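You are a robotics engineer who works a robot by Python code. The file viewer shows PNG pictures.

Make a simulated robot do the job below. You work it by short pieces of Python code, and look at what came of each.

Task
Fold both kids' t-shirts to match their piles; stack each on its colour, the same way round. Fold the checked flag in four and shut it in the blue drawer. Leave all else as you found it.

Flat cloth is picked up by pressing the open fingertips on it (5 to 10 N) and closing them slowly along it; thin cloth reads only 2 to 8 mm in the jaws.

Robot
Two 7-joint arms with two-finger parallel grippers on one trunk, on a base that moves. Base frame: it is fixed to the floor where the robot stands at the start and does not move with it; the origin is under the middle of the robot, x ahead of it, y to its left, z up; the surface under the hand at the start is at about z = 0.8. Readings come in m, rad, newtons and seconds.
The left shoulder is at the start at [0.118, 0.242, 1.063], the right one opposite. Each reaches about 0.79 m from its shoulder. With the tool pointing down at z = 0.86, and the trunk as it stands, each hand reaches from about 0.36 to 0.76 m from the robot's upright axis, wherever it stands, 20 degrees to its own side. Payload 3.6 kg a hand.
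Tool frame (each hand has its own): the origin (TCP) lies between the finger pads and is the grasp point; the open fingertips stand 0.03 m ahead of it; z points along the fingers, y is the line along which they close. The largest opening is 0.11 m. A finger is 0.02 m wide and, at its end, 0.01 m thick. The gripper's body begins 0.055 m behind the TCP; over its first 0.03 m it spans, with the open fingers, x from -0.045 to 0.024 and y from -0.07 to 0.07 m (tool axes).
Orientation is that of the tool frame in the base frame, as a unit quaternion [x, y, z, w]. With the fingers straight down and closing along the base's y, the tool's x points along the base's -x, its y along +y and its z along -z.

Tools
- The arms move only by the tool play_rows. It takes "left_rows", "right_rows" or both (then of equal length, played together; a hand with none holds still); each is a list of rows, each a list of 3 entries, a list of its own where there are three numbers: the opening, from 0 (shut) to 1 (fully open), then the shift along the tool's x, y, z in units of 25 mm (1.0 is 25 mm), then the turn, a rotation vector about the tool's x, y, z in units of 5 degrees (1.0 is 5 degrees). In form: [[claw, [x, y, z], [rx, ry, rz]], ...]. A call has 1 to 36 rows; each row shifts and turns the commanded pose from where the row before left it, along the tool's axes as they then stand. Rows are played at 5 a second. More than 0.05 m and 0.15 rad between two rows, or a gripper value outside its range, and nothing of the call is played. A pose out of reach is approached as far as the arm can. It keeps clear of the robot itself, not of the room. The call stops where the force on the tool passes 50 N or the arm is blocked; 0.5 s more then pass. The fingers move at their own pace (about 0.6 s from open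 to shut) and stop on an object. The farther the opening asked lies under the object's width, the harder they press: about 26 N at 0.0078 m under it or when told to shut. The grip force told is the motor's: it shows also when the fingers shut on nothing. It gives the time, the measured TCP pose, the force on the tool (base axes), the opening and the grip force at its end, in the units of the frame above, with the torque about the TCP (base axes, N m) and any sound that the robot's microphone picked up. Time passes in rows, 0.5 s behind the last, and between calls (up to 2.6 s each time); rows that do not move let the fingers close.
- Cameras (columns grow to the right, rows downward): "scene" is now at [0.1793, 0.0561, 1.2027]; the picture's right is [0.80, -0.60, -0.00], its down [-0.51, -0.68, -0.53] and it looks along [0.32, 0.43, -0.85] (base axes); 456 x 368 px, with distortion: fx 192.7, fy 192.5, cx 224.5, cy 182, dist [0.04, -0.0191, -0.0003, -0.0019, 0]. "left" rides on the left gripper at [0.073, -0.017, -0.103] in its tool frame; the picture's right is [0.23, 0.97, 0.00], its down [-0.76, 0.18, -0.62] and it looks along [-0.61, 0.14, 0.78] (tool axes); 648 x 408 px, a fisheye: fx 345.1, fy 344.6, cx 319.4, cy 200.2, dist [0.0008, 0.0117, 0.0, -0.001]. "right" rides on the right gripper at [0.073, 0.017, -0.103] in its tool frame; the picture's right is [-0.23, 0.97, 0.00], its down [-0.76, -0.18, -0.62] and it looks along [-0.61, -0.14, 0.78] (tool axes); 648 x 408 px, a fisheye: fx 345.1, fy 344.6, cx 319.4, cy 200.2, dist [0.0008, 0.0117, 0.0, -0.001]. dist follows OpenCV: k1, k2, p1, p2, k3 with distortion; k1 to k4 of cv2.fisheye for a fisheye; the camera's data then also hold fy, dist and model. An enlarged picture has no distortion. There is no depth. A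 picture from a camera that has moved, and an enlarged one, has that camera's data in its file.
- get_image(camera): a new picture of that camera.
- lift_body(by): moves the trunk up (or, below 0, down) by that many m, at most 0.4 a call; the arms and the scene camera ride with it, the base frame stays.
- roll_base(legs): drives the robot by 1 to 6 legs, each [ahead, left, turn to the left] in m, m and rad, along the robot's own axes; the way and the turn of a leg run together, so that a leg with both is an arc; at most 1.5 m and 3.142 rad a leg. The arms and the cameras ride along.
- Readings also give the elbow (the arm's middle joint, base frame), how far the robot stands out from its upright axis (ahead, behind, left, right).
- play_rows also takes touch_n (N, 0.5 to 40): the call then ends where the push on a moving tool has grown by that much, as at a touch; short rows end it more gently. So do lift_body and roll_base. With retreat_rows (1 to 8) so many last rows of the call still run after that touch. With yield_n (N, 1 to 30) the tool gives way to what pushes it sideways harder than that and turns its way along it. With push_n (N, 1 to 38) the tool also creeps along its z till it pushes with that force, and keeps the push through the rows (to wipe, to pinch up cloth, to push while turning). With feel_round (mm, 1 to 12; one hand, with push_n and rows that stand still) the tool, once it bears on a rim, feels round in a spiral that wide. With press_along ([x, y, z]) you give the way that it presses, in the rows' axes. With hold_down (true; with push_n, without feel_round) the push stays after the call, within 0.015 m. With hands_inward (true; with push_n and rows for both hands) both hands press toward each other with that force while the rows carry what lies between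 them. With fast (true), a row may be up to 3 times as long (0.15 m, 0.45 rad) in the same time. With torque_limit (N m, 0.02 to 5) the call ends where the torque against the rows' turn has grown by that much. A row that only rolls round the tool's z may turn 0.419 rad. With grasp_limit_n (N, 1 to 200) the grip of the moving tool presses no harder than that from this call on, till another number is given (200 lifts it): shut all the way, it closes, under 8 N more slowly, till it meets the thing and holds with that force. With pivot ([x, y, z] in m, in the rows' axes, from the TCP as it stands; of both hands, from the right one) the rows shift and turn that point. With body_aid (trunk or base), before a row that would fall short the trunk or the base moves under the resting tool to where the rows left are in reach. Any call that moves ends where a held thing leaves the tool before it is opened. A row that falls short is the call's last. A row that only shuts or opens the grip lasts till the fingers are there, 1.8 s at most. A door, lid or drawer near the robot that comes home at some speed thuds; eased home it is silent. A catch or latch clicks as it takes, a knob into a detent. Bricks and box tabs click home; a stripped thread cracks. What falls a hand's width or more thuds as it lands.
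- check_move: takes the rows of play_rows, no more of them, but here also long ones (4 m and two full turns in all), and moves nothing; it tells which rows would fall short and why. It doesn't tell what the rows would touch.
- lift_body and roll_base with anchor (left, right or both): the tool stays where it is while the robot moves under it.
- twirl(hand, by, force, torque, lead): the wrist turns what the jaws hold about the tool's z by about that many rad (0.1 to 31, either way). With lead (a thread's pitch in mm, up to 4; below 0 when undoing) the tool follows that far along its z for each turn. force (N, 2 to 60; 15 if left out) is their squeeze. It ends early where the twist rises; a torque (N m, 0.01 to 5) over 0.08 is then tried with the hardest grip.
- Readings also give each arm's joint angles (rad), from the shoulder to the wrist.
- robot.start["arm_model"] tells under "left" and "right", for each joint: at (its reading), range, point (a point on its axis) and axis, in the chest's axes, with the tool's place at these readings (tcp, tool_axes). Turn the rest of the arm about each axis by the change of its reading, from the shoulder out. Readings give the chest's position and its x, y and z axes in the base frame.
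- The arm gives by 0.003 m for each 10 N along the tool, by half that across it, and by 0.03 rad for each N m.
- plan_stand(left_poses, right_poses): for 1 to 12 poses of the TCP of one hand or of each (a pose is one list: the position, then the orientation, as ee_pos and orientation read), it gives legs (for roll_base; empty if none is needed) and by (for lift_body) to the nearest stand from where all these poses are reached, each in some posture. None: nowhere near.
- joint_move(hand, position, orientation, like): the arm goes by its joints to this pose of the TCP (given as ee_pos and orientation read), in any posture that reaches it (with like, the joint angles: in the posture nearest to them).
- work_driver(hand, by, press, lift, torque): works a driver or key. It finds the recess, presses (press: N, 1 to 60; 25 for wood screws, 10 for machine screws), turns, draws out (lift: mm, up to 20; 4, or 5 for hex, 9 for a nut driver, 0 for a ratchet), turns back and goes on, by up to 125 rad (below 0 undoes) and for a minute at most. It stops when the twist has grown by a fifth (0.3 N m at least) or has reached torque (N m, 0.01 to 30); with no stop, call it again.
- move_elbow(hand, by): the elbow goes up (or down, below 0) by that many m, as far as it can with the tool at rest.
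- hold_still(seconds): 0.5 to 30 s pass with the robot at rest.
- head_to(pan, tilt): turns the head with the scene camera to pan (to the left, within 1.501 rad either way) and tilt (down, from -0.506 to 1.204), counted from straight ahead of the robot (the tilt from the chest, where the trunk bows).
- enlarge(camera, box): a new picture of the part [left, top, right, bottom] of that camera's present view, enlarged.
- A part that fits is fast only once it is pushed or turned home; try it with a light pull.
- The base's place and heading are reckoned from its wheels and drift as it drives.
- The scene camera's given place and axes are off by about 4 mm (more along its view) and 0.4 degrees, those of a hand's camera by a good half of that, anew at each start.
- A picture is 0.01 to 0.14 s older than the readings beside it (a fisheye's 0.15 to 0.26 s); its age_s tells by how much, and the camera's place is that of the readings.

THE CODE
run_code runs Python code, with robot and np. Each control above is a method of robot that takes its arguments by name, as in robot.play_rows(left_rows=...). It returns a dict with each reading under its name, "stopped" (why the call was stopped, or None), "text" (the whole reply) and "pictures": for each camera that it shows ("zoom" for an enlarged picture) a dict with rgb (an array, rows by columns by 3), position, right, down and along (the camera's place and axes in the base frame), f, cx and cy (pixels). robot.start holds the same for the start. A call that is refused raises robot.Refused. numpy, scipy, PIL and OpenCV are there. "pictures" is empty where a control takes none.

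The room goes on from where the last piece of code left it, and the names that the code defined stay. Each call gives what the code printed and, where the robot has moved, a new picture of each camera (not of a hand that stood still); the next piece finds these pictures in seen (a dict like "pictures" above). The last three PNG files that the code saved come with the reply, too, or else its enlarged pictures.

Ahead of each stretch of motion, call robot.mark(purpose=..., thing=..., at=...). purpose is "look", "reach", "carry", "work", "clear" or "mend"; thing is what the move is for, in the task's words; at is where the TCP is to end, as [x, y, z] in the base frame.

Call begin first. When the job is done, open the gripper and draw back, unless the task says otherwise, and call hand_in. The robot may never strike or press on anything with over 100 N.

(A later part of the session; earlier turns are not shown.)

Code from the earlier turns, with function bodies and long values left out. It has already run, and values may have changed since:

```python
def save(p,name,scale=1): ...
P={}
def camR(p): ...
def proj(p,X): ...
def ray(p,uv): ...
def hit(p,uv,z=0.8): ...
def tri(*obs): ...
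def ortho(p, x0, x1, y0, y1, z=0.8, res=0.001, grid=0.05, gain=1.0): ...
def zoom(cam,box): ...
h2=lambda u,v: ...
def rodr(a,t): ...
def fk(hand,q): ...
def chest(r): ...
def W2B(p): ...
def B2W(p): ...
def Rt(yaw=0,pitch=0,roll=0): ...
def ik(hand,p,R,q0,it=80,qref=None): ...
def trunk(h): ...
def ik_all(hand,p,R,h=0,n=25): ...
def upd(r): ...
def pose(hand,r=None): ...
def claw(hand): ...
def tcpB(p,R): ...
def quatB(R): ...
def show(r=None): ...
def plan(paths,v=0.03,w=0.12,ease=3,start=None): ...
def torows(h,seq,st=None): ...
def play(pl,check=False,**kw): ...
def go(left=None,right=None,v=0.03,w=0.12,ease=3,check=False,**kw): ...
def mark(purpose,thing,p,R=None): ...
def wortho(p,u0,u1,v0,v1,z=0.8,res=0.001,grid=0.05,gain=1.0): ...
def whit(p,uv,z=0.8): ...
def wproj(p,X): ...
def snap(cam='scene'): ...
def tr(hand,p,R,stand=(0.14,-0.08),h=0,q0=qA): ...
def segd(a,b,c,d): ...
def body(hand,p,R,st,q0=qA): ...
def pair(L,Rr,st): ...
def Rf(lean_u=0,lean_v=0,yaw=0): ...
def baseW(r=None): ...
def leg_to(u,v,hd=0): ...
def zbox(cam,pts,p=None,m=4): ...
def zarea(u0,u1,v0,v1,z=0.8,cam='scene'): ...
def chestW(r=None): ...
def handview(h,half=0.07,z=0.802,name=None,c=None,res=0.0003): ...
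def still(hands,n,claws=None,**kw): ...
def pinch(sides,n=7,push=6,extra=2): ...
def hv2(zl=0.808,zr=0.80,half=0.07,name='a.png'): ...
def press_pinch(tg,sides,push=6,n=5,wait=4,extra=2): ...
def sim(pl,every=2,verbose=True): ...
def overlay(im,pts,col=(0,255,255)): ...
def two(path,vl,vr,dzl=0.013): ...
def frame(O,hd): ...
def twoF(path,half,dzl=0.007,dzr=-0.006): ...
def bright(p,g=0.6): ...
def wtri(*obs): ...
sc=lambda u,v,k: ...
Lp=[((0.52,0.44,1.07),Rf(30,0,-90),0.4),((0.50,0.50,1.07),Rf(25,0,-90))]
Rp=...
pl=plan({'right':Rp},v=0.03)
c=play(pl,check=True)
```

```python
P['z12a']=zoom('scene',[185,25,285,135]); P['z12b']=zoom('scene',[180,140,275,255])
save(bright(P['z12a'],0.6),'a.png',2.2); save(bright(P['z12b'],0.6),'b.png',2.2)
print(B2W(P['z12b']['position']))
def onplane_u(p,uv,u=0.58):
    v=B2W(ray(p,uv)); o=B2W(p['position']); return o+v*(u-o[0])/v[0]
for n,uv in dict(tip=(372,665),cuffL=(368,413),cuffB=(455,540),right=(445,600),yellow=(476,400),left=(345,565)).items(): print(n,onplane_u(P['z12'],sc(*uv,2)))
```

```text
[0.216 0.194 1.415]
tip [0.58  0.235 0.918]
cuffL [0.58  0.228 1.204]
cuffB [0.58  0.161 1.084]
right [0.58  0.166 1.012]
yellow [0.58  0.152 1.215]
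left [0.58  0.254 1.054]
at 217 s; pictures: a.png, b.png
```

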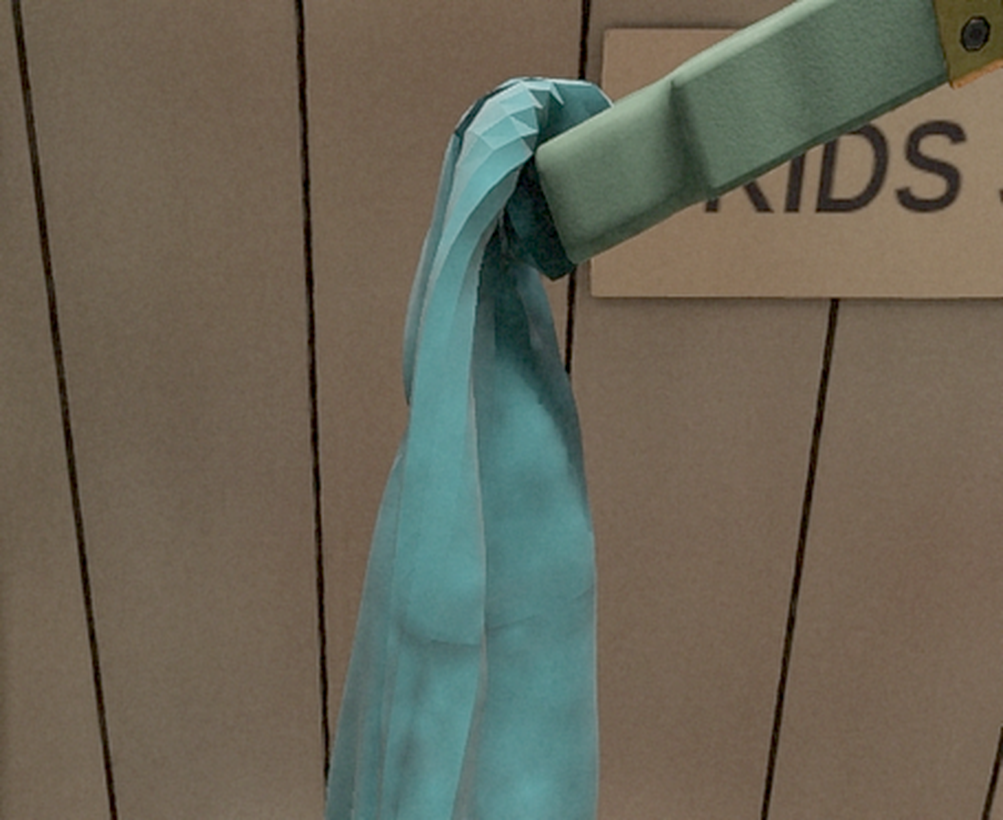

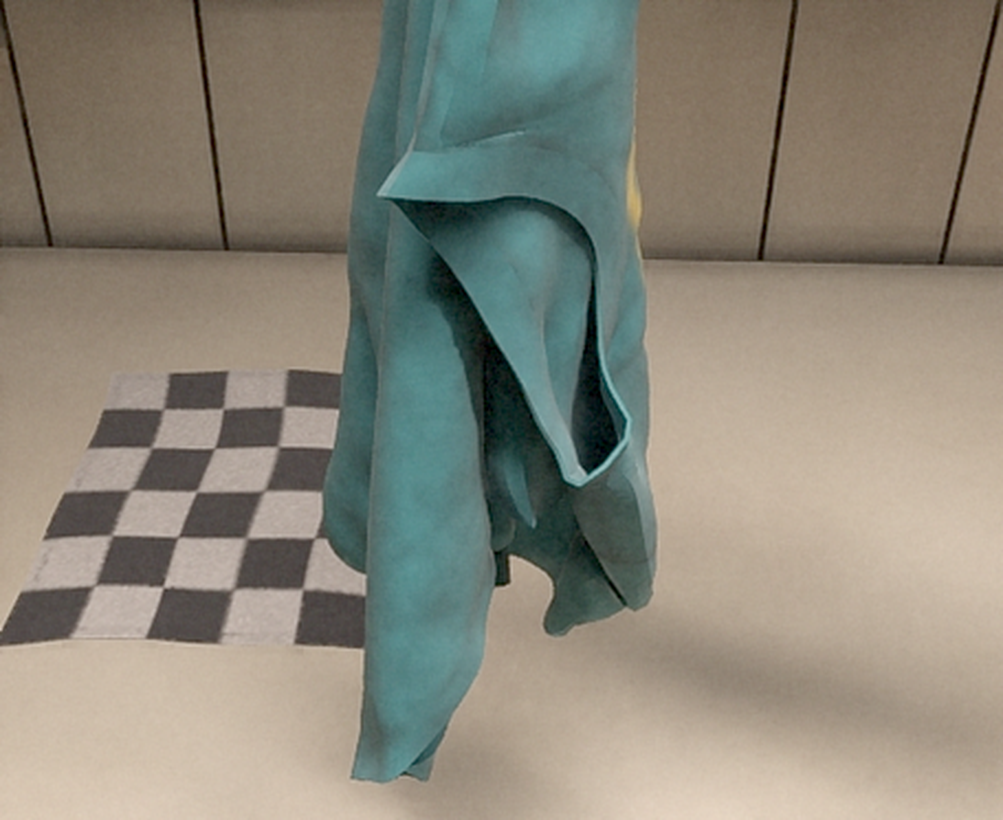

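```python
mark('reach','teal t-shirt, second hem corner',(0.62,0.27,1.08),Rf(0,-55,-90))
Lp=[((0.57,0.46,1.10),Rf(12,-28,-90),0.5),((0.62,0.41,1.12),Rf(0,-55,-90))]
pl=plan({'left':Lp},v=0.03); sim(pl); c=play(pl,check=True)
if 'every row' in c['text']:
    r=play(pl); show()
    P['l13']=snap('left'); save(np.rot90(bright(P['l13'],0.6),2),'a.png',1.6)
```

```text
{'e': 0.0, 'cl': 0.364, 'mg': 0.092, 'reach': 0.522} {'left': array([ 1.45,  0.85, -1.16,  1.24,  2.77, -1.69, -0.72]), 'right': array([ 1.73,  0.51, -0.75,  1.55,  2.24, -1.52,  0.2 ])} low elbows {'left': array([0.34, 0.66, 1.2 ]), 'right': array([ 0.41, -0.18,  1.28])}
check 12 rows: every row is in reach
t 220.1 stopped None base [0.0333, 0.2017, 0.183] chest [0.072, 0.208, 1.242]
  left tip [0.62  0.41  1.119] z [ 0.   -0.81 -0.58] x [-0.    0.58 -0.81] w 0.0558 gf 0.0 F [0.2, 0.0, 0.2] q [ 1.42  0.85 -1.11  1.25  2.74 -1.71 -0.69] el [0.34 0.65 1.2 ]
  right tip [0.58  0.169 1.407] z [ 0.26  0.88 -0.41] x [ 0.   -0.42 -0.91] w 0.0036 gf 6.4 F [0.7, -1.3, 1.5] q [ 1.74  0.51 -0.75  1.55  2.24 -1.52  0.2 ] el [ 0.41 -0.18  1.28]
  >> ["left joints allow a turn about the tool's z of: [3.142, -3.84]"]
at 220 s; pictures: scene, left, a.png
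```

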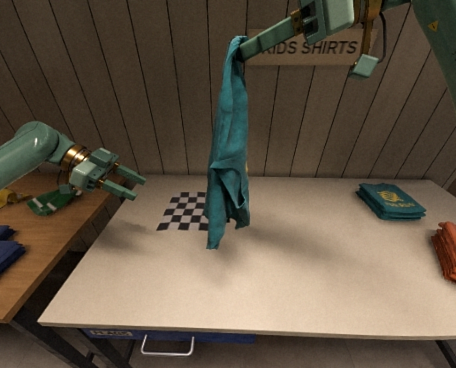

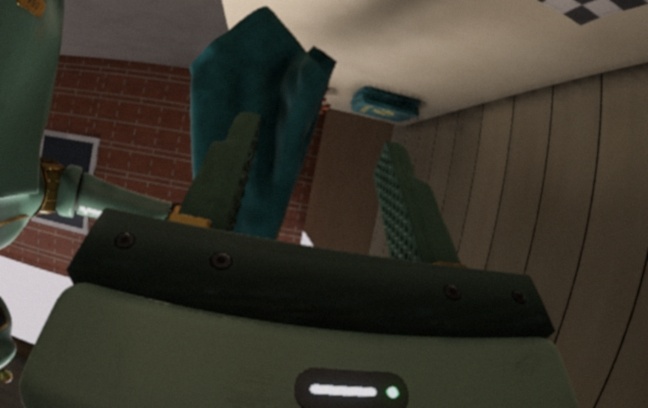

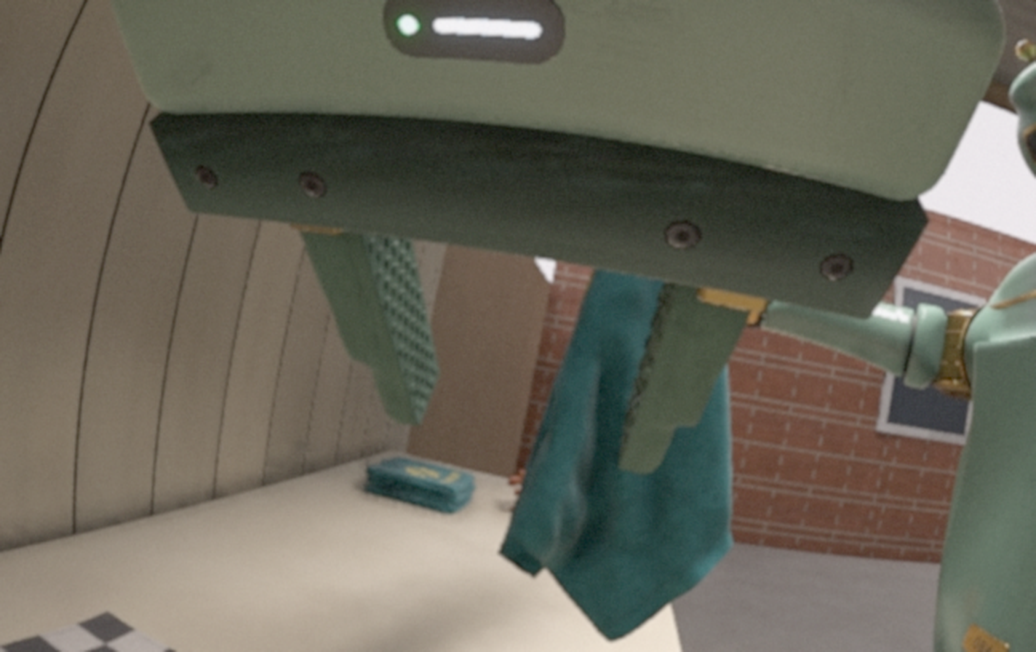

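```python
P['zl13']=zoom('left',[160,0,360,200]); save(np.rot90(bright(P['zl13'],0.5),2),'a.png',1.4)
sp=dict(tip=(354,778),tip2=(428,778),left=(330,530),leftb=(362,572),blk=(502,583),r1=(555,635),r2=(640,608),cuffB=(578,485),cuffL=(380,195))
lp=dict(near=(192,67),low=(266,8),far1=(335,62),far2=(316,47),notch=(306,52))
for b,uv in lp.items():
    out=[]
    for a,uv2 in sp.items():
        X,e=wtri((P['l13'],uv),(P['z12b'],sc(*uv2,2.2))); out.append((round(float(np.linalg.norm(e[0])),1),a,X.round(3).tolist()))
    print(b,sorted(out)[:3])
```

```text
near [(1.3, 'tip2', [0.494, 0.214, 1.038]), (6.0, 'tip', [0.497, 0.236, 1.042]), (23.6, 'r1', [0.508, 0.184, 1.051])]
low [(2.8, 'tip2', [0.555, 0.218, 0.958]), (8.2, 'tip', [0.554, 0.244, 0.968]), (26.9, 'r1', [0.576, 0.182, 0.969])]
far1 [(5.9, 'left', [0.632, 0.26, 1.019]), (6.7, 'r2', [0.645, 0.128, 0.966]), (8.1, 'blk', [0.638, 0.188, 0.989])]
far2 [(1.4, 'leftb', [0.616, 0.247, 1.006]), (3.2, 'blk', [0.622, 0.191, 0.987]), (3.2, 'r1', [0.618, 0.167, 0.971])]
notch [(0.9, 'leftb', [0.608, 0.246, 1.014]), (2.7, 'r1', [0.608, 0.167, 0.981]), (3.7, 'blk', [0.613, 0.191, 0.996])]
at 220 s; pictures: a.png
```

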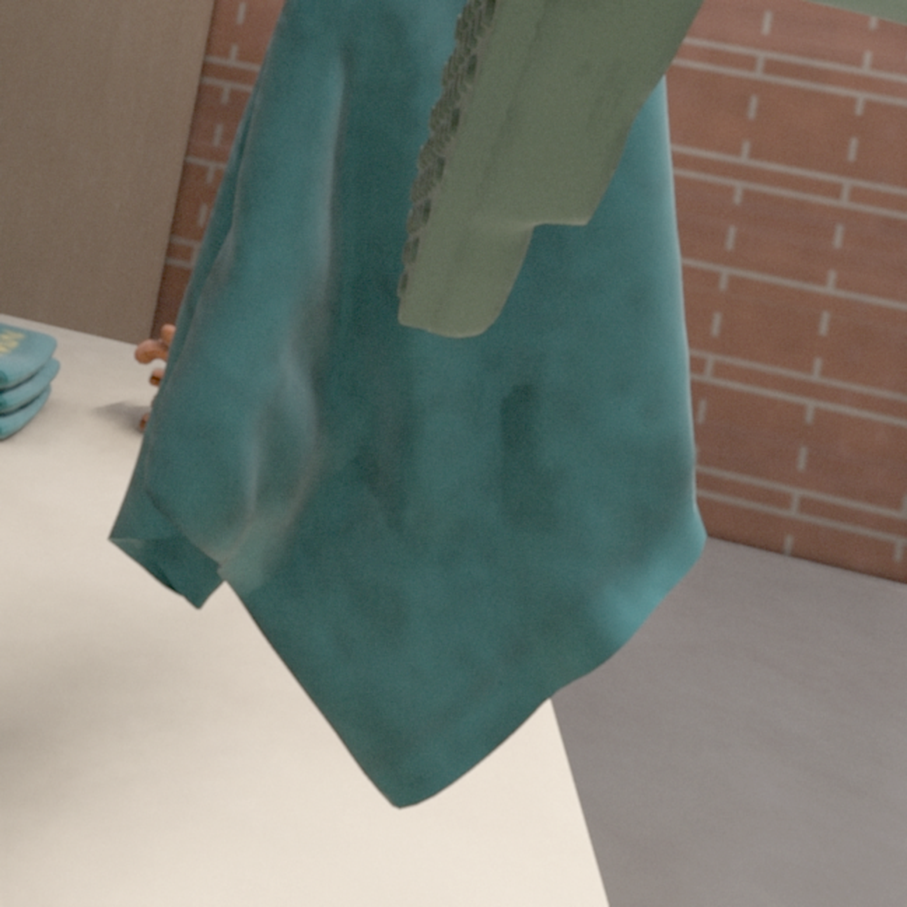

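```python
mark('look','teal t-shirt, hidden side',(0.62,0.17,1.34),Rf(40,0,220))
Rp=[((0.60,0.17,1.37),Rf(28,35,150)),((0.62,0.17,1.34),Rf(38,10,225))]
pl=plan({'right':Rp},v=0.03,w=0.12); sim(pl); c=play(pl,check=True)
if 'every row' in c['text']:
    r=play(pl); show()
    P['l14']=snap('left'); P['zl14']=zoom('left',[180,0,440,250]); save(np.rot90(bright(P['zl14'],0.5),2),'a.png',1.4)
    P['z14']=zoom('scene',[180,60,290,170]); P['z14b']=zoom('scene',[180,150,290,270]); save(bright(P['z14'],0.6),'b.png',2); save(bright(P['z14b'],0.6),'c.png',2)
```

```text
{'e': 0.0, 'cl': 0.311, 'mg': 0.119, 'reach': 0.522} {'left': array([ 1.43,  0.84, -1.11,  1.25,  2.74, -1.72, -0.69]), 'right': array([ 1.85,  0.14, -0.86,  1.46,  2.03, -2.55, -1.77])} low elbows {'left': array([0.34, 0.65, 1.2 ]), 'right': array([ 0.41, -0.18,  1.28])}
check 28 rows: every row is in reach
t 226.3 stopped None base [0.0333, 0.2017, 0.183] chest [0.0725, 0.208, 1.2413]
  left tip [0.62  0.41  1.119] z [ 0.   -0.81 -0.58] x [-0.    0.58 -0.81] w 0.0558 gf 0.1 F [0.6, -0.4, 0.3] q [ 1.43  0.85 -1.11  1.25  2.74 -1.71 -0.69] el [0.34 0.65 1.2 ]
  right tip [0.62  0.171 1.34 ] z [ 0.61  0.14 -0.78] x [0.56 0.62 0.55] w 0.0036 gf 6.2 F [0.5, -0.6, -1.3] q [ 1.91  0.18 -0.95  1.46  2.03 -2.42 -1.83] el [ 0.43 -0.08  1.33]
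  >> ["right joints allow a turn about the tool's z of: [5.76, -1.396]"]
at 227 s; pictures: scene, right, a.png, b.png, c.png
```

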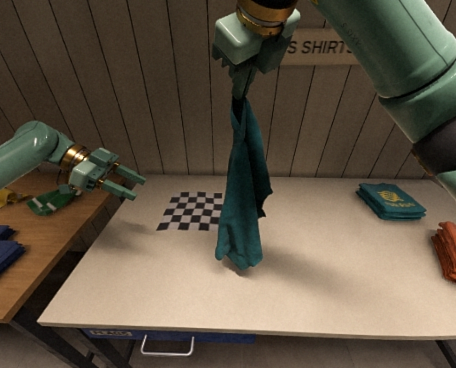

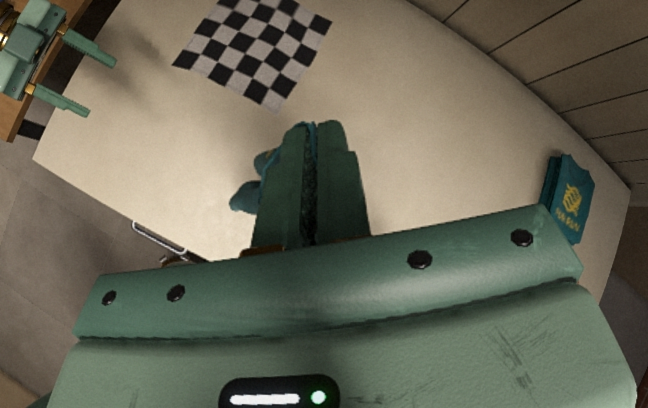

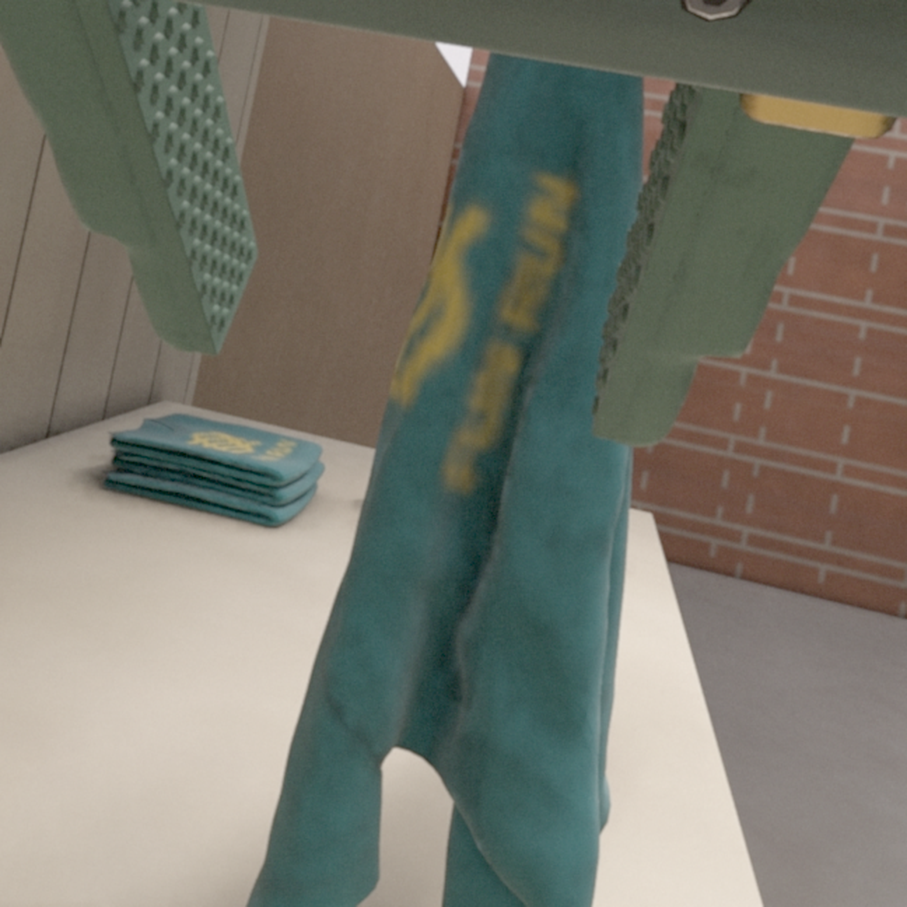

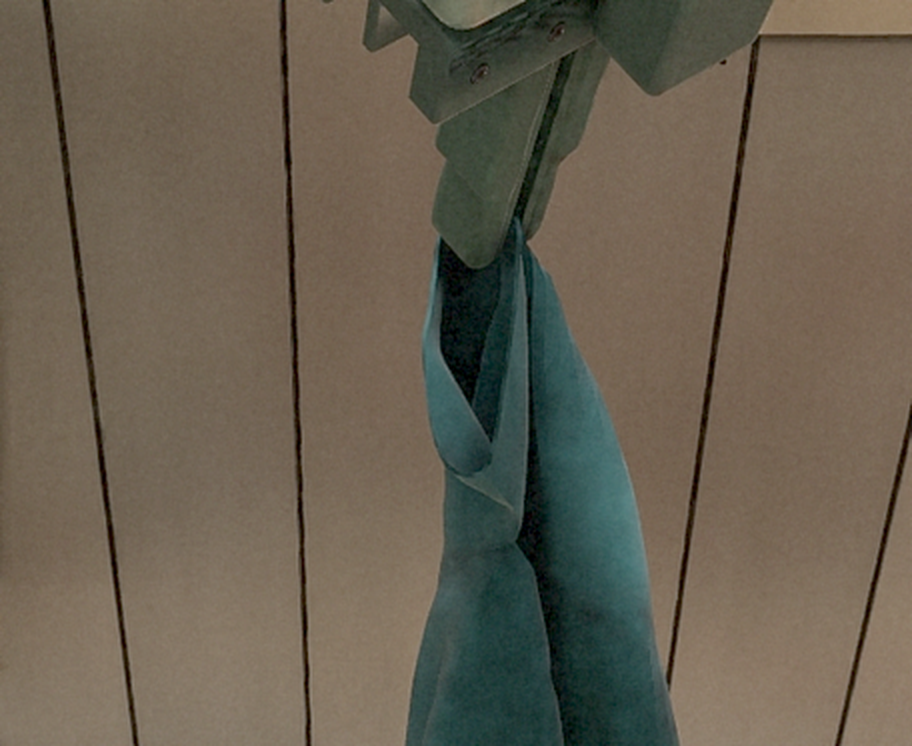

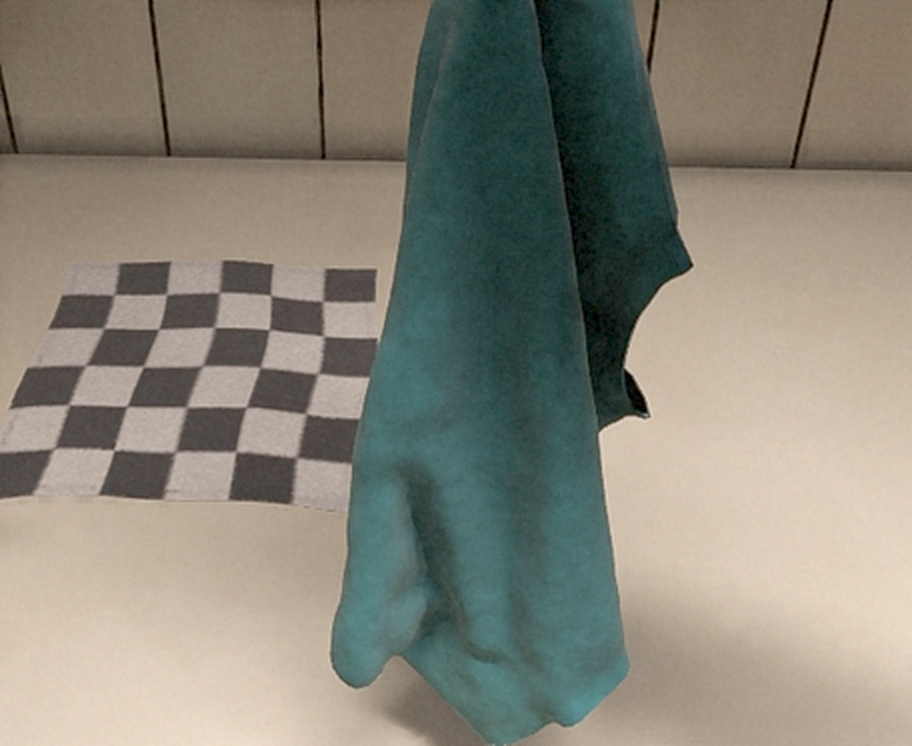

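```python
mark('work','teal t-shirt, lay it out to find the hem',(0.60,0.17,0.84),Rf(22,18,225))
r=upd(robot.roll_base(legs=[leg_to(0.07,0.0,0)])); show(); print(baseW())
Rp=[((0.615,-0.20,1.335),Rf(36,8,225)),((0.61,-0.29,1.30),Rf(35,5,225)),((0.61,-0.23,1.22),Rf(32,5,225)),((0.605,-0.03,1.04),Rf(26,10,225)),((0.60,0.17,0.85),Rf(22,20,225))]
Lp=[((0.56,0.30,1.12),Rf(8,-35,-90)),((0.52,0.35,1.11),Rf(12,-20,-90)),((0.50,0.38,1.10),Rf(15,-10,-90)),((0.50,0.40,1.08),Rf(15,-5,-90)),((0.50,0.42,1.06),Rf(15,0,-90))]
pl=plan({'right':Rp,'left':Lp},v=0.033); sim(pl); c=play(pl,check=True)
if 'every row' in c['text']:
    r=play(pl); show()
    z=zarea(0.42,0.8,-0.42,0.2,0.82); P['z15']=z; save(bright(z,0.6),'a.png',2)
```

```text
t 229.2 stopped None base [0.068, 0.0046, 0.162] chest [0.1085, 0.0147, 1.2413]
  left tip [0.627 0.204 1.12 ] z [-0.01 -0.82 -0.58] x [ 0.01  0.58 -0.82] w 0.0558 gf 0.0 F [0.4, -0.3, 0.1] q [ 1.42  0.85 -1.11  1.25  2.74 -1.71 -0.69] el [0.35 0.45 1.2 ]
  right tip [ 0.623 -0.036  1.34 ] z [ 0.61  0.13 -0.78] x [0.57 0.61 0.55] w 0.0036 gf 6.1 F [-0.1, -1.4, -1.4] q [ 1.91  0.18 -0.95  1.46  2.03 -2.42 -1.83] el [ 0.43 -0.28  1.33]
[ 0.068 -0.007 -0.318]
{'e': 0.0, 'cl': 0.25, 'mg': 0.125, 'reach': 0.558} {'left': array([ 1.45,  1.49, -1.22,  2.04,  2.02, -1.76, -0.47]), 'right': array([ 0.96, -0.26, -1.14,  0.97,  0.85, -1.33, -2.4 ])} low elbows {'left': array([0.35, 0.46, 1.2 ]), 'right': array([ 0.37, -0.19,  1.05])}
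check 31 rows: every row is in reach
t 236.3 stopped None base [0.068, 0.0045, 0.164] chest [0.1083, 0.0155, 1.2417]
  left tip [0.5   0.421 1.059] z [ 0.26 -0.   -0.97] x [-0.  1. -0.] w 0.0558 gf 0.2 F [0.4, -0.2, 0.2] q [ 1.39  1.49 -1.16  2.04  2.02 -1.76 -0.47] el [0.18 0.55 1.24]
  right tip [0.6   0.171 0.85 ] z [ 0.37  0.32 -0.87] x [0.66 0.57 0.49] w 0.0036 gf 6.3 F [0.8, -1.3, -0.2] q [ 1.01 -0.24 -1.23  0.97  0.92 -1.29 -2.35] el [ 0.37 -0.14  1.07]
  >> ["left joints allow a turn about the tool's z of: [2.443, -3.491]", "right joints allow a turn about the tool's z of: [1.571, -0.698]"]
at 237 s; pictures: scene, right, left, a.png
```

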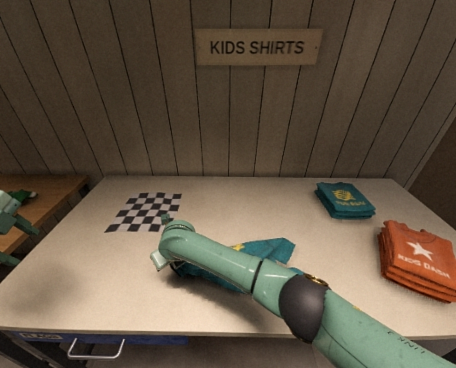

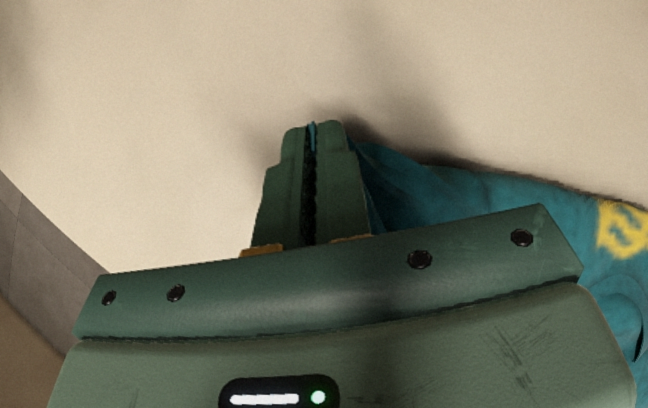

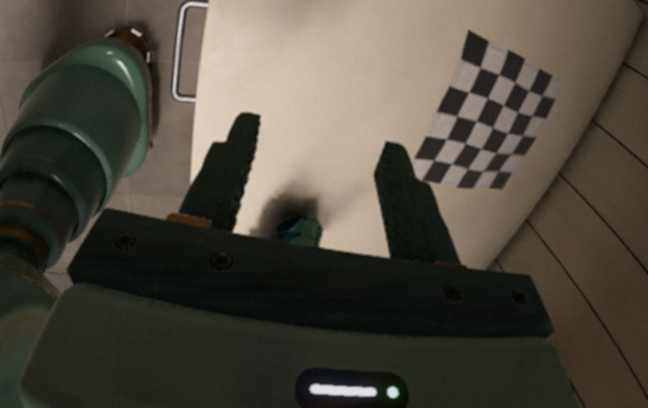

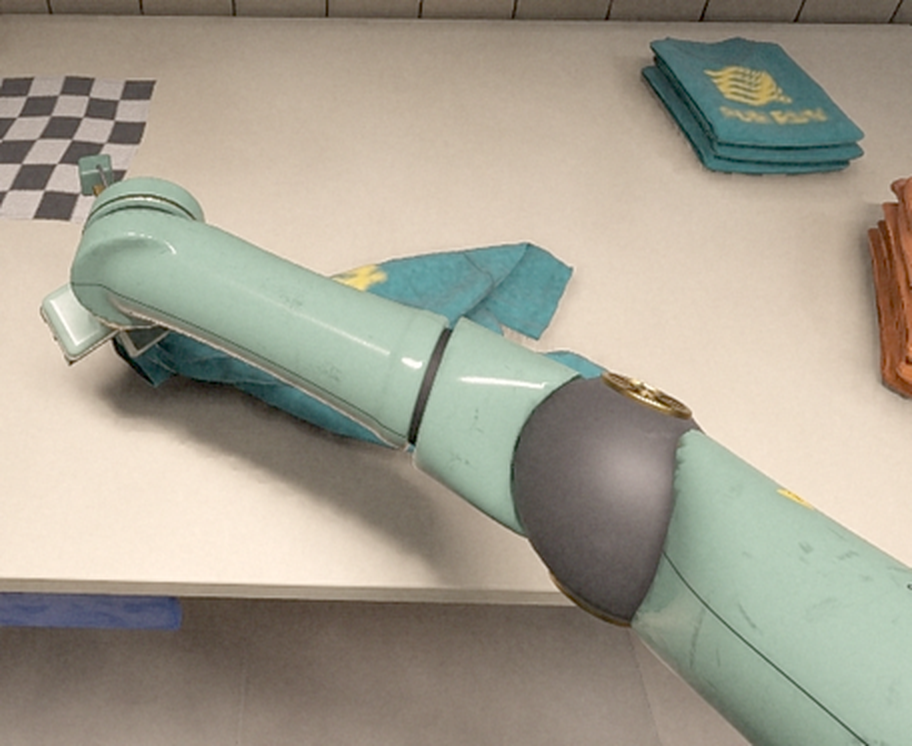

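```python
mark('clear','teal t-shirt, let go of the cuff',(0.56,-0.36,0.99),Rf(10,10,100))
p,R=pose('right'); cw=0.04/0.11
pl={'right':[(p,R,0.02/0.11),(p,R,cw),(p+[0,0,0.003],R,cw)]}
Rp=[((0.60,0.165,0.90),Rf(22,20,220)),((0.585,-0.05,0.99),Rf(18,14,170)),((0.56,-0.36,0.99),Rf(10,10,100))]
pl['right']+=plan({'right':Rp},v=0.04,w=0.14,start={'right':pl['right'][-1]})['right']
sim(pl); c=play(pl,check=True)
if 'every row' in c['text']:
    r=play(pl); show()
    z=zarea(0.42,0.8,-0.36,0.2,0.82); P['z16']=z; save(bright(z,0.6),'a.png',2.4)
    save(bright(wortho(z,0.42,0.8,-0.36,0.22,z=0.81,res=0.0006,grid=0.05),0.7),'b.png')
```

```text
{'e': 0.0, 'cl': 0.226, 'mg': 0.156, 'reach': 0.559} {'left': array([ 1.39,  1.49, -1.16,  2.04,  2.02, -1.76, -0.47]), 'right': array([ 0.76,  0.92, -0.4 ,  1.77,  1.96, -2.18, -0.51])} low elbows {'left': array([0.18, 0.55, 1.24]), 'right': array([ 0.36, -0.34,  1.05])}
check 22 rows: every row is in reach
t 241.7 stopped None base [0.068, 0.0045, 0.164] chest [0.1085, 0.0153, 1.2406]
  left tip [0.5   0.421 1.06 ] z [ 0.26 -0.   -0.97] x [-0.  1. -0.] w 0.0558 gf 0.1 F [0.6, -0.3, 0.1] q [ 1.39  1.49 -1.16  2.05  2.02 -1.77 -0.47] el [0.18 0.55 1.24]
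  right tip [ 0.559 -0.361  0.988] z [ 0.18  0.17 -0.97] x [ 0.17 -0.98 -0.14] w 0.0405 gf 0.0 F [0.5, -1.0, -0.1] q [ 0.77  0.97 -0.45  1.79  1.95 -2.11 -0.53] el [ 0.26 -0.5   1.11]
  >> ["right joints allow a turn about the tool's z of: [3.665, -2.793]"]
at 242 s; pictures: scene, right, a.png, b.png
```

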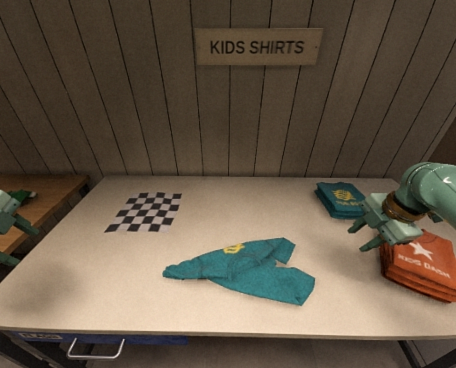

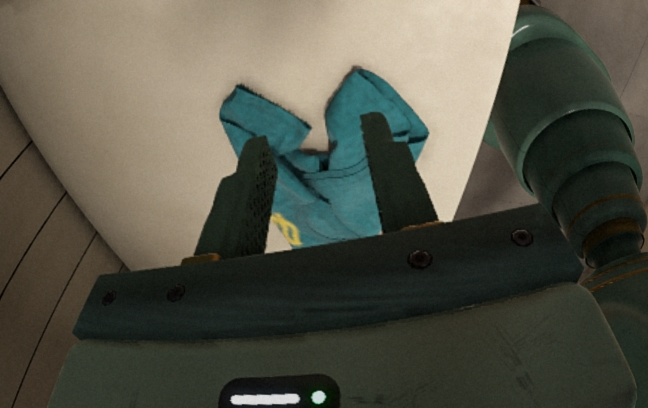

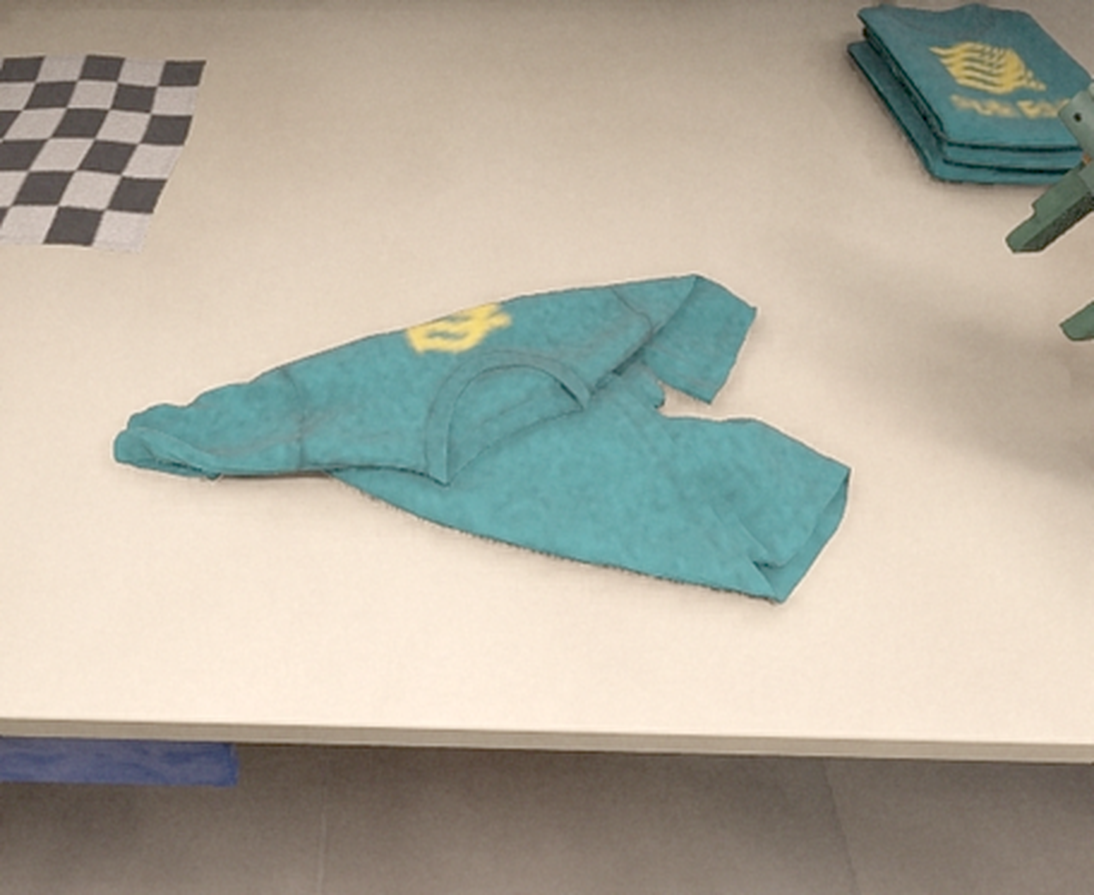

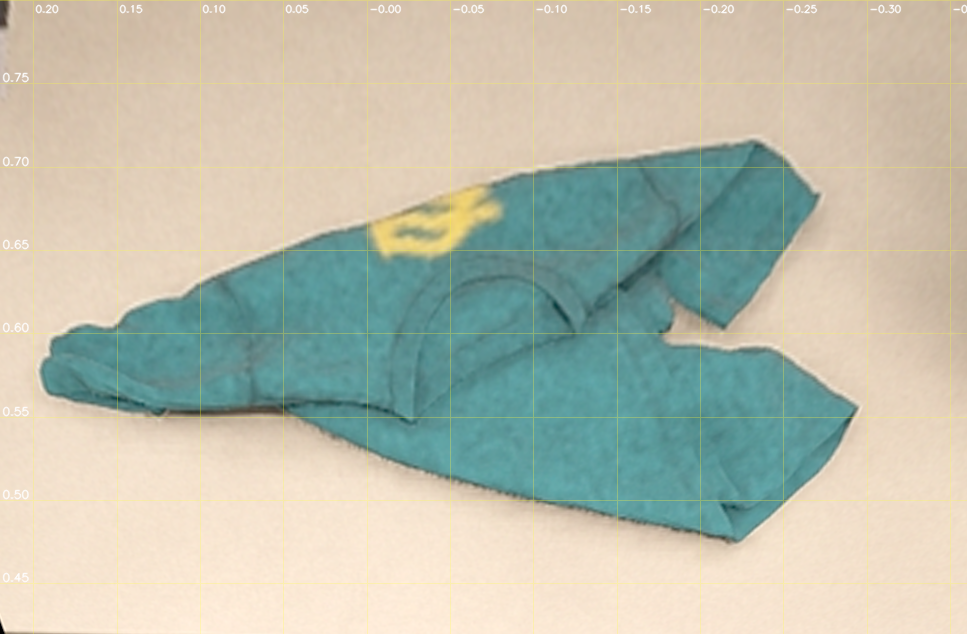

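```python
def contrast(im,lo=1,hi=99):
    a=(im['rgb'] if isinstance(im,dict) else im).astype(float); m=(a[...,1]>a[...,0]*1.25)
    g=a[...,1]*0.5+a[...,2]*0.5; l,h_=np.percentile(g[m],[lo,hi]); o=np.clip((g-l)/(h_-l),0,1)*230+10
    out=a.copy()*0.8; out[m]=np.stack([o*0.6,o,o],-1)[m]; return out.astype(np.uint8)
z=zarea(0.46,0.72,-0.31,-0.08,0.81); P['z17']=z; save(contrast(z),'a.png',2.2)
z=zoom('right',[210,55,440,250]); save(contrast(z),'b.png',1.5)
z=zarea(0.52,0.66,-0.05,0.21,0.81); save(contrast(z),'c.png',2.2)
```

```text
at 242 s; pictures: a.png, b.png, c.png
```

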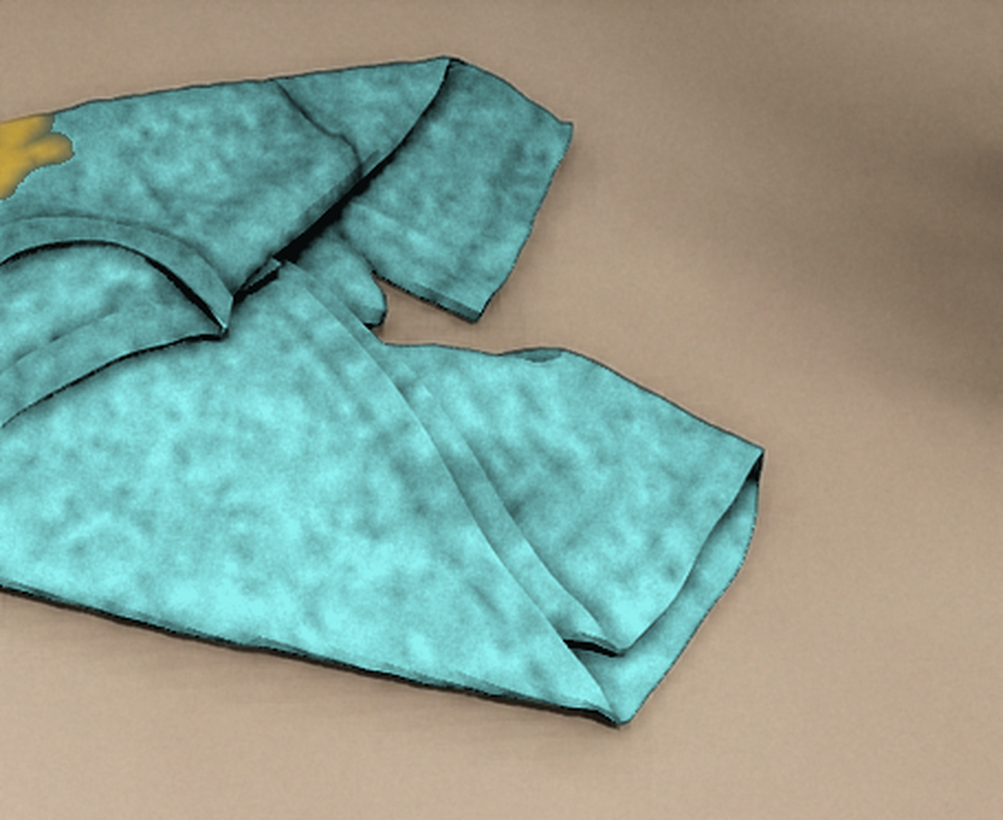

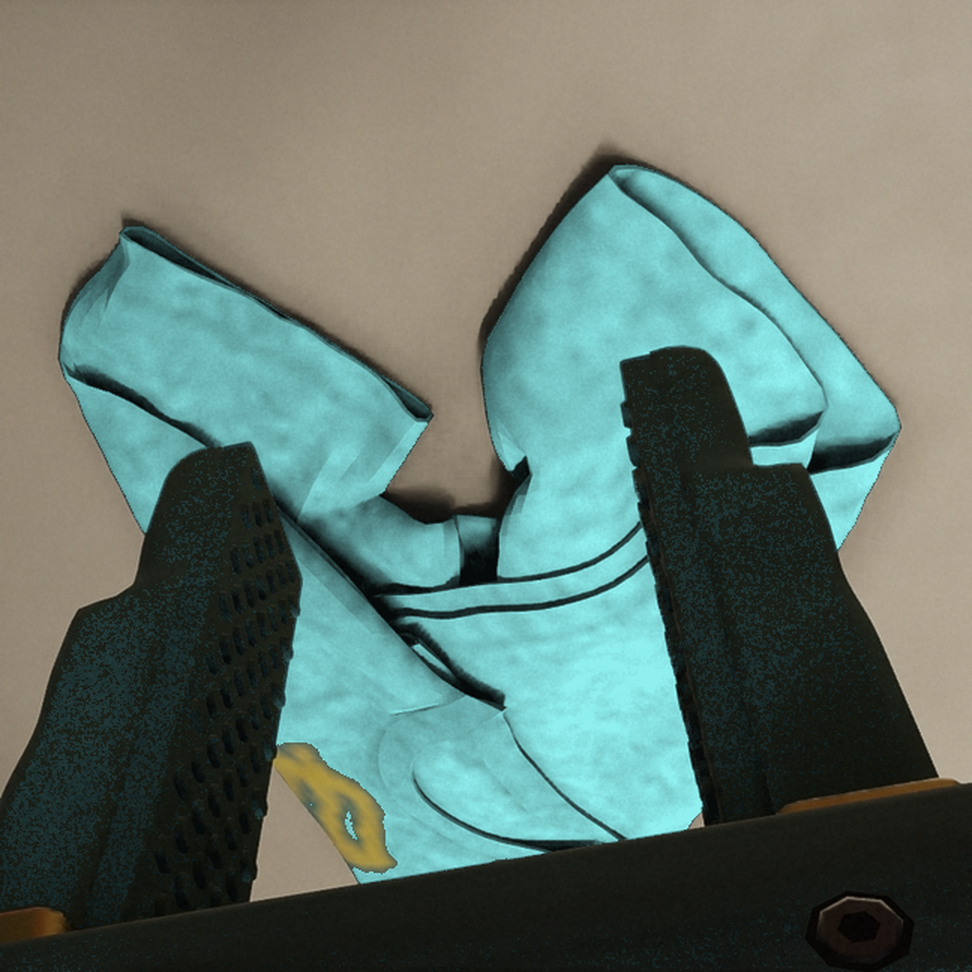

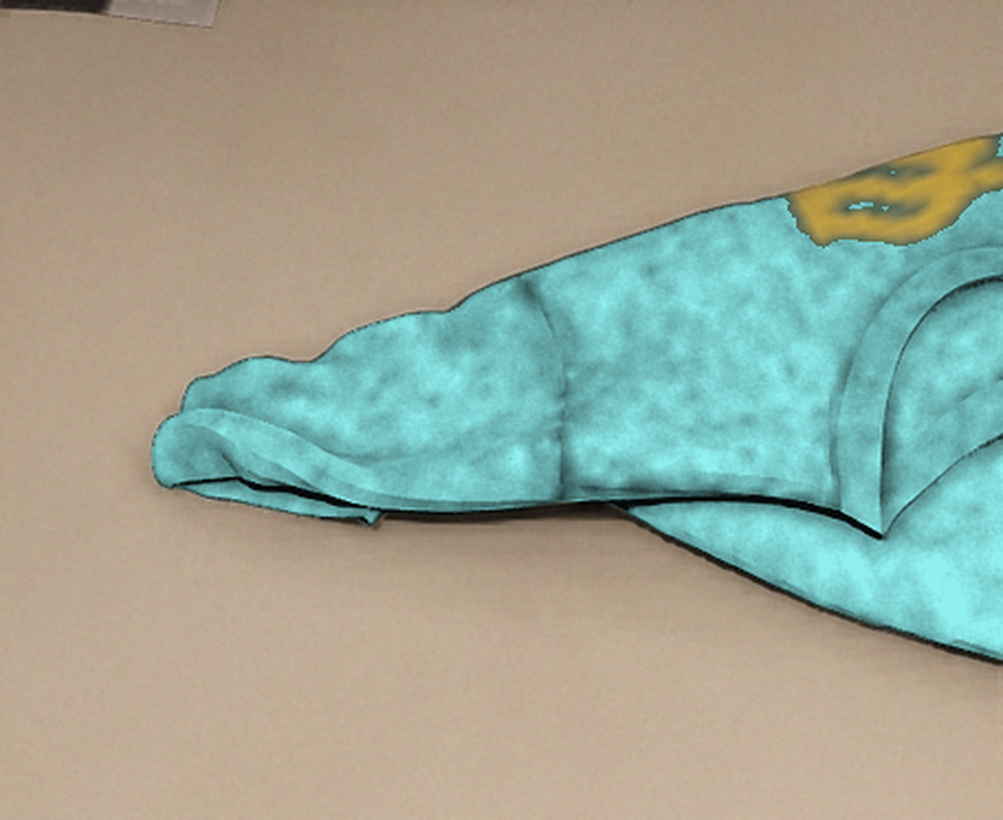

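```python
mark('reach','teal t-shirt, left shoulder',(0.565,0.072,0.815),Rf(50,0,-90))
Lp=[((0.49,0.20,0.93),Rf(35,0,-90),0.035/0.11),((0.515,0.072,0.845),Rf(48,0,-90))]
pl=plan({'left':Lp},v=0.04); sim(pl); c=play(pl,check=True)
if 'every row' in c['text']:
    r=play(pl); show()
    P['zl18']=zoom('left',[220,40,480,260]); save(bright(P['zl18'],0.6),'a.png',1.5)
    P['l18']=snap('left')
```

```text
{'e': 0.0, 'cl': 0.35, 'mg': 0.079, 'reach': 0.422} {'left': array([ 0.9 ,  0.49, -1.64,  2.01,  0.52, -1.86,  0.66]), 'right': array([ 0.77,  0.97, -0.45,  1.78,  1.95, -2.11, -0.53])} low elbows {'left': array([0.34, 0.36, 1.04]), 'right': array([ 0.26, -0.5 ,  1.11])}
check 14 rows: every row is in reach
t 244.9 stopped None base [0.068, 0.0045, 0.164] chest [0.1084, 0.015, 1.2408]
  left tip [0.513 0.073 0.843] z [ 0.74 -0.   -0.67] x [0.01 1.   0.01] w 0.0357 gf 0.0 F [0.8, 0.0, 0.4] q [ 0.9   0.49 -1.65  2.02  0.52 -1.86  0.66] el [0.34 0.36 1.04]
  right tip [ 0.559 -0.361  0.989] z [ 0.18  0.17 -0.97] x [ 0.17 -0.98 -0.14] w 0.0405 gf 0.0 F [0.5, -1.0, -0.2] q [ 0.77  0.96 -0.45  1.79  1.95 -2.11 -0.53] el [ 0.26 -0.49  1.11]
  >> ["left joints allow a turn about the tool's z of: [4.538, -3.665]"]
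at 245 s; pictures: scene, left, a.png
```

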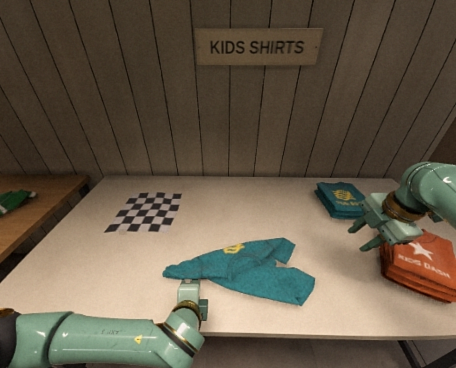

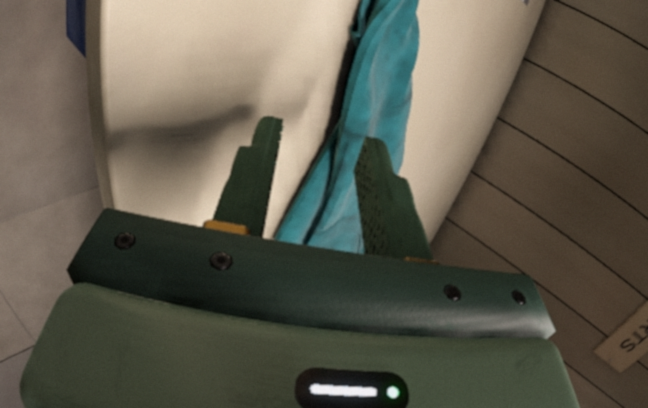

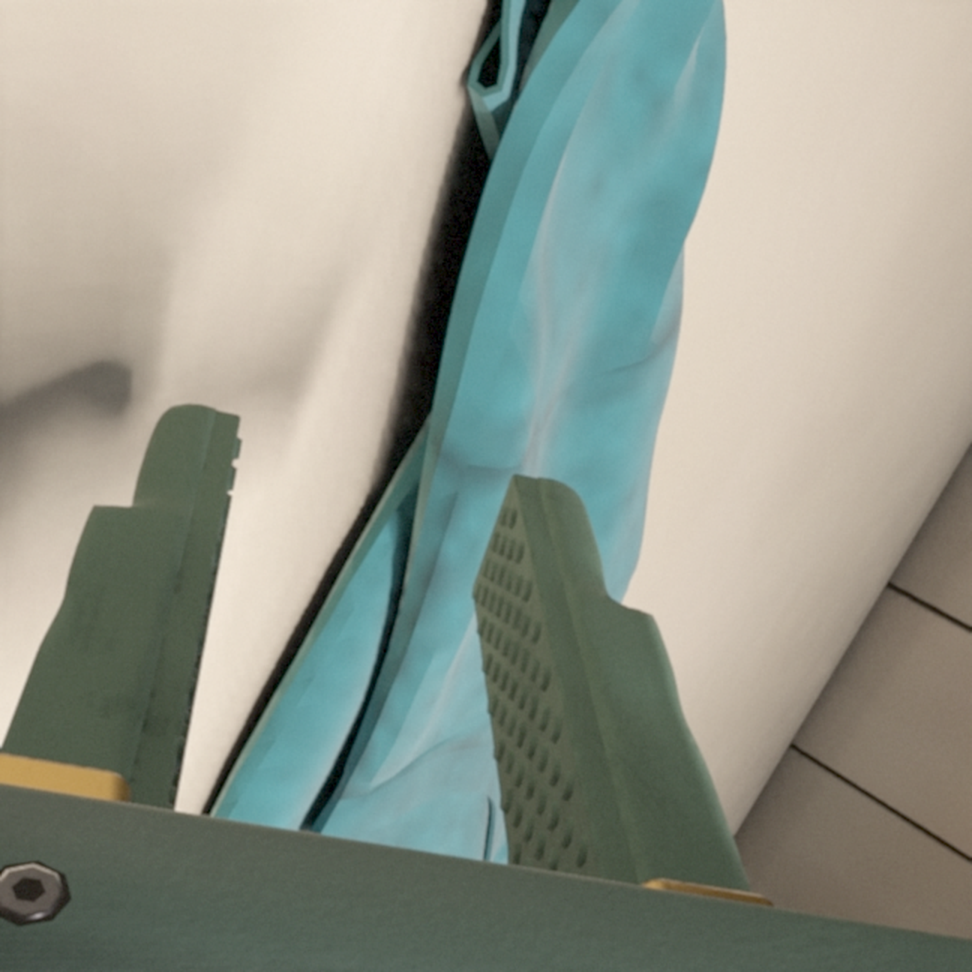

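```python
print(B2W(P['zl18']['position']))
z=zarea(0.53,0.62,0.0,0.15,0.81); P['z19']=z; save(contrast(z),'a.png',2.2)
print('seam',wtri((P['zl18'],sc(432,458,1.5)),(P['z16'],sc(301,468,2.4))))
print('cuff low',wtri((P['zl18'],sc(472,88,1.5)),(P['z16'],sc(217,479,2.4))))
for uv in [(432,458),(440,370),(455,290),(480,195),(428,420)]:
    print(uv,[whit(P['zl18'],sc(*uv,1.5),z).round(3) for z in (0.812,0.82,0.83)])
print('shadow',[whit(P['zl18'],sc(*uv,1.5),0.805).round(3) for uv in [(395,420),(415,300),(445,180)]])
```

```text
[0.403 0.145 0.92 ]
seam (array([0.546, 0.065, 0.832]), [array([ 1.4, -0.8]), array([0.1, 0.2])])
cuff low (array([0.543, 0.118, 0.823]), [array([ 4. , -3.7]), array([0.5, 0.4])])
(432, 458) [array([0.577, 0.047, 0.812]), array([0.564, 0.055, 0.82 ]), array([0.548, 0.064, 0.83 ])]
(440, 370) [array([0.571, 0.067, 0.812]), array([0.558, 0.073, 0.82 ]), array([0.543, 0.08 , 0.83 ])]
(455, 290) [array([0.569, 0.082, 0.812]), array([0.556, 0.087, 0.82 ]), array([0.541, 0.093, 0.83 ])]
(480, 195) [array([0.568, 0.098, 0.812]), array([0.556, 0.102, 0.82 ]), array([0.541, 0.106, 0.83 ])]
(428, 420) [array([0.571, 0.057, 0.812]), array([0.559, 0.063, 0.82 ]), array([0.543, 0.072, 0.83 ])]
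shadow [array([0.571, 0.054, 0.805]), array([0.568, 0.078, 0.805]), array([0.567, 0.098, 0.805])]
at 245 s; pictures: a.png
```

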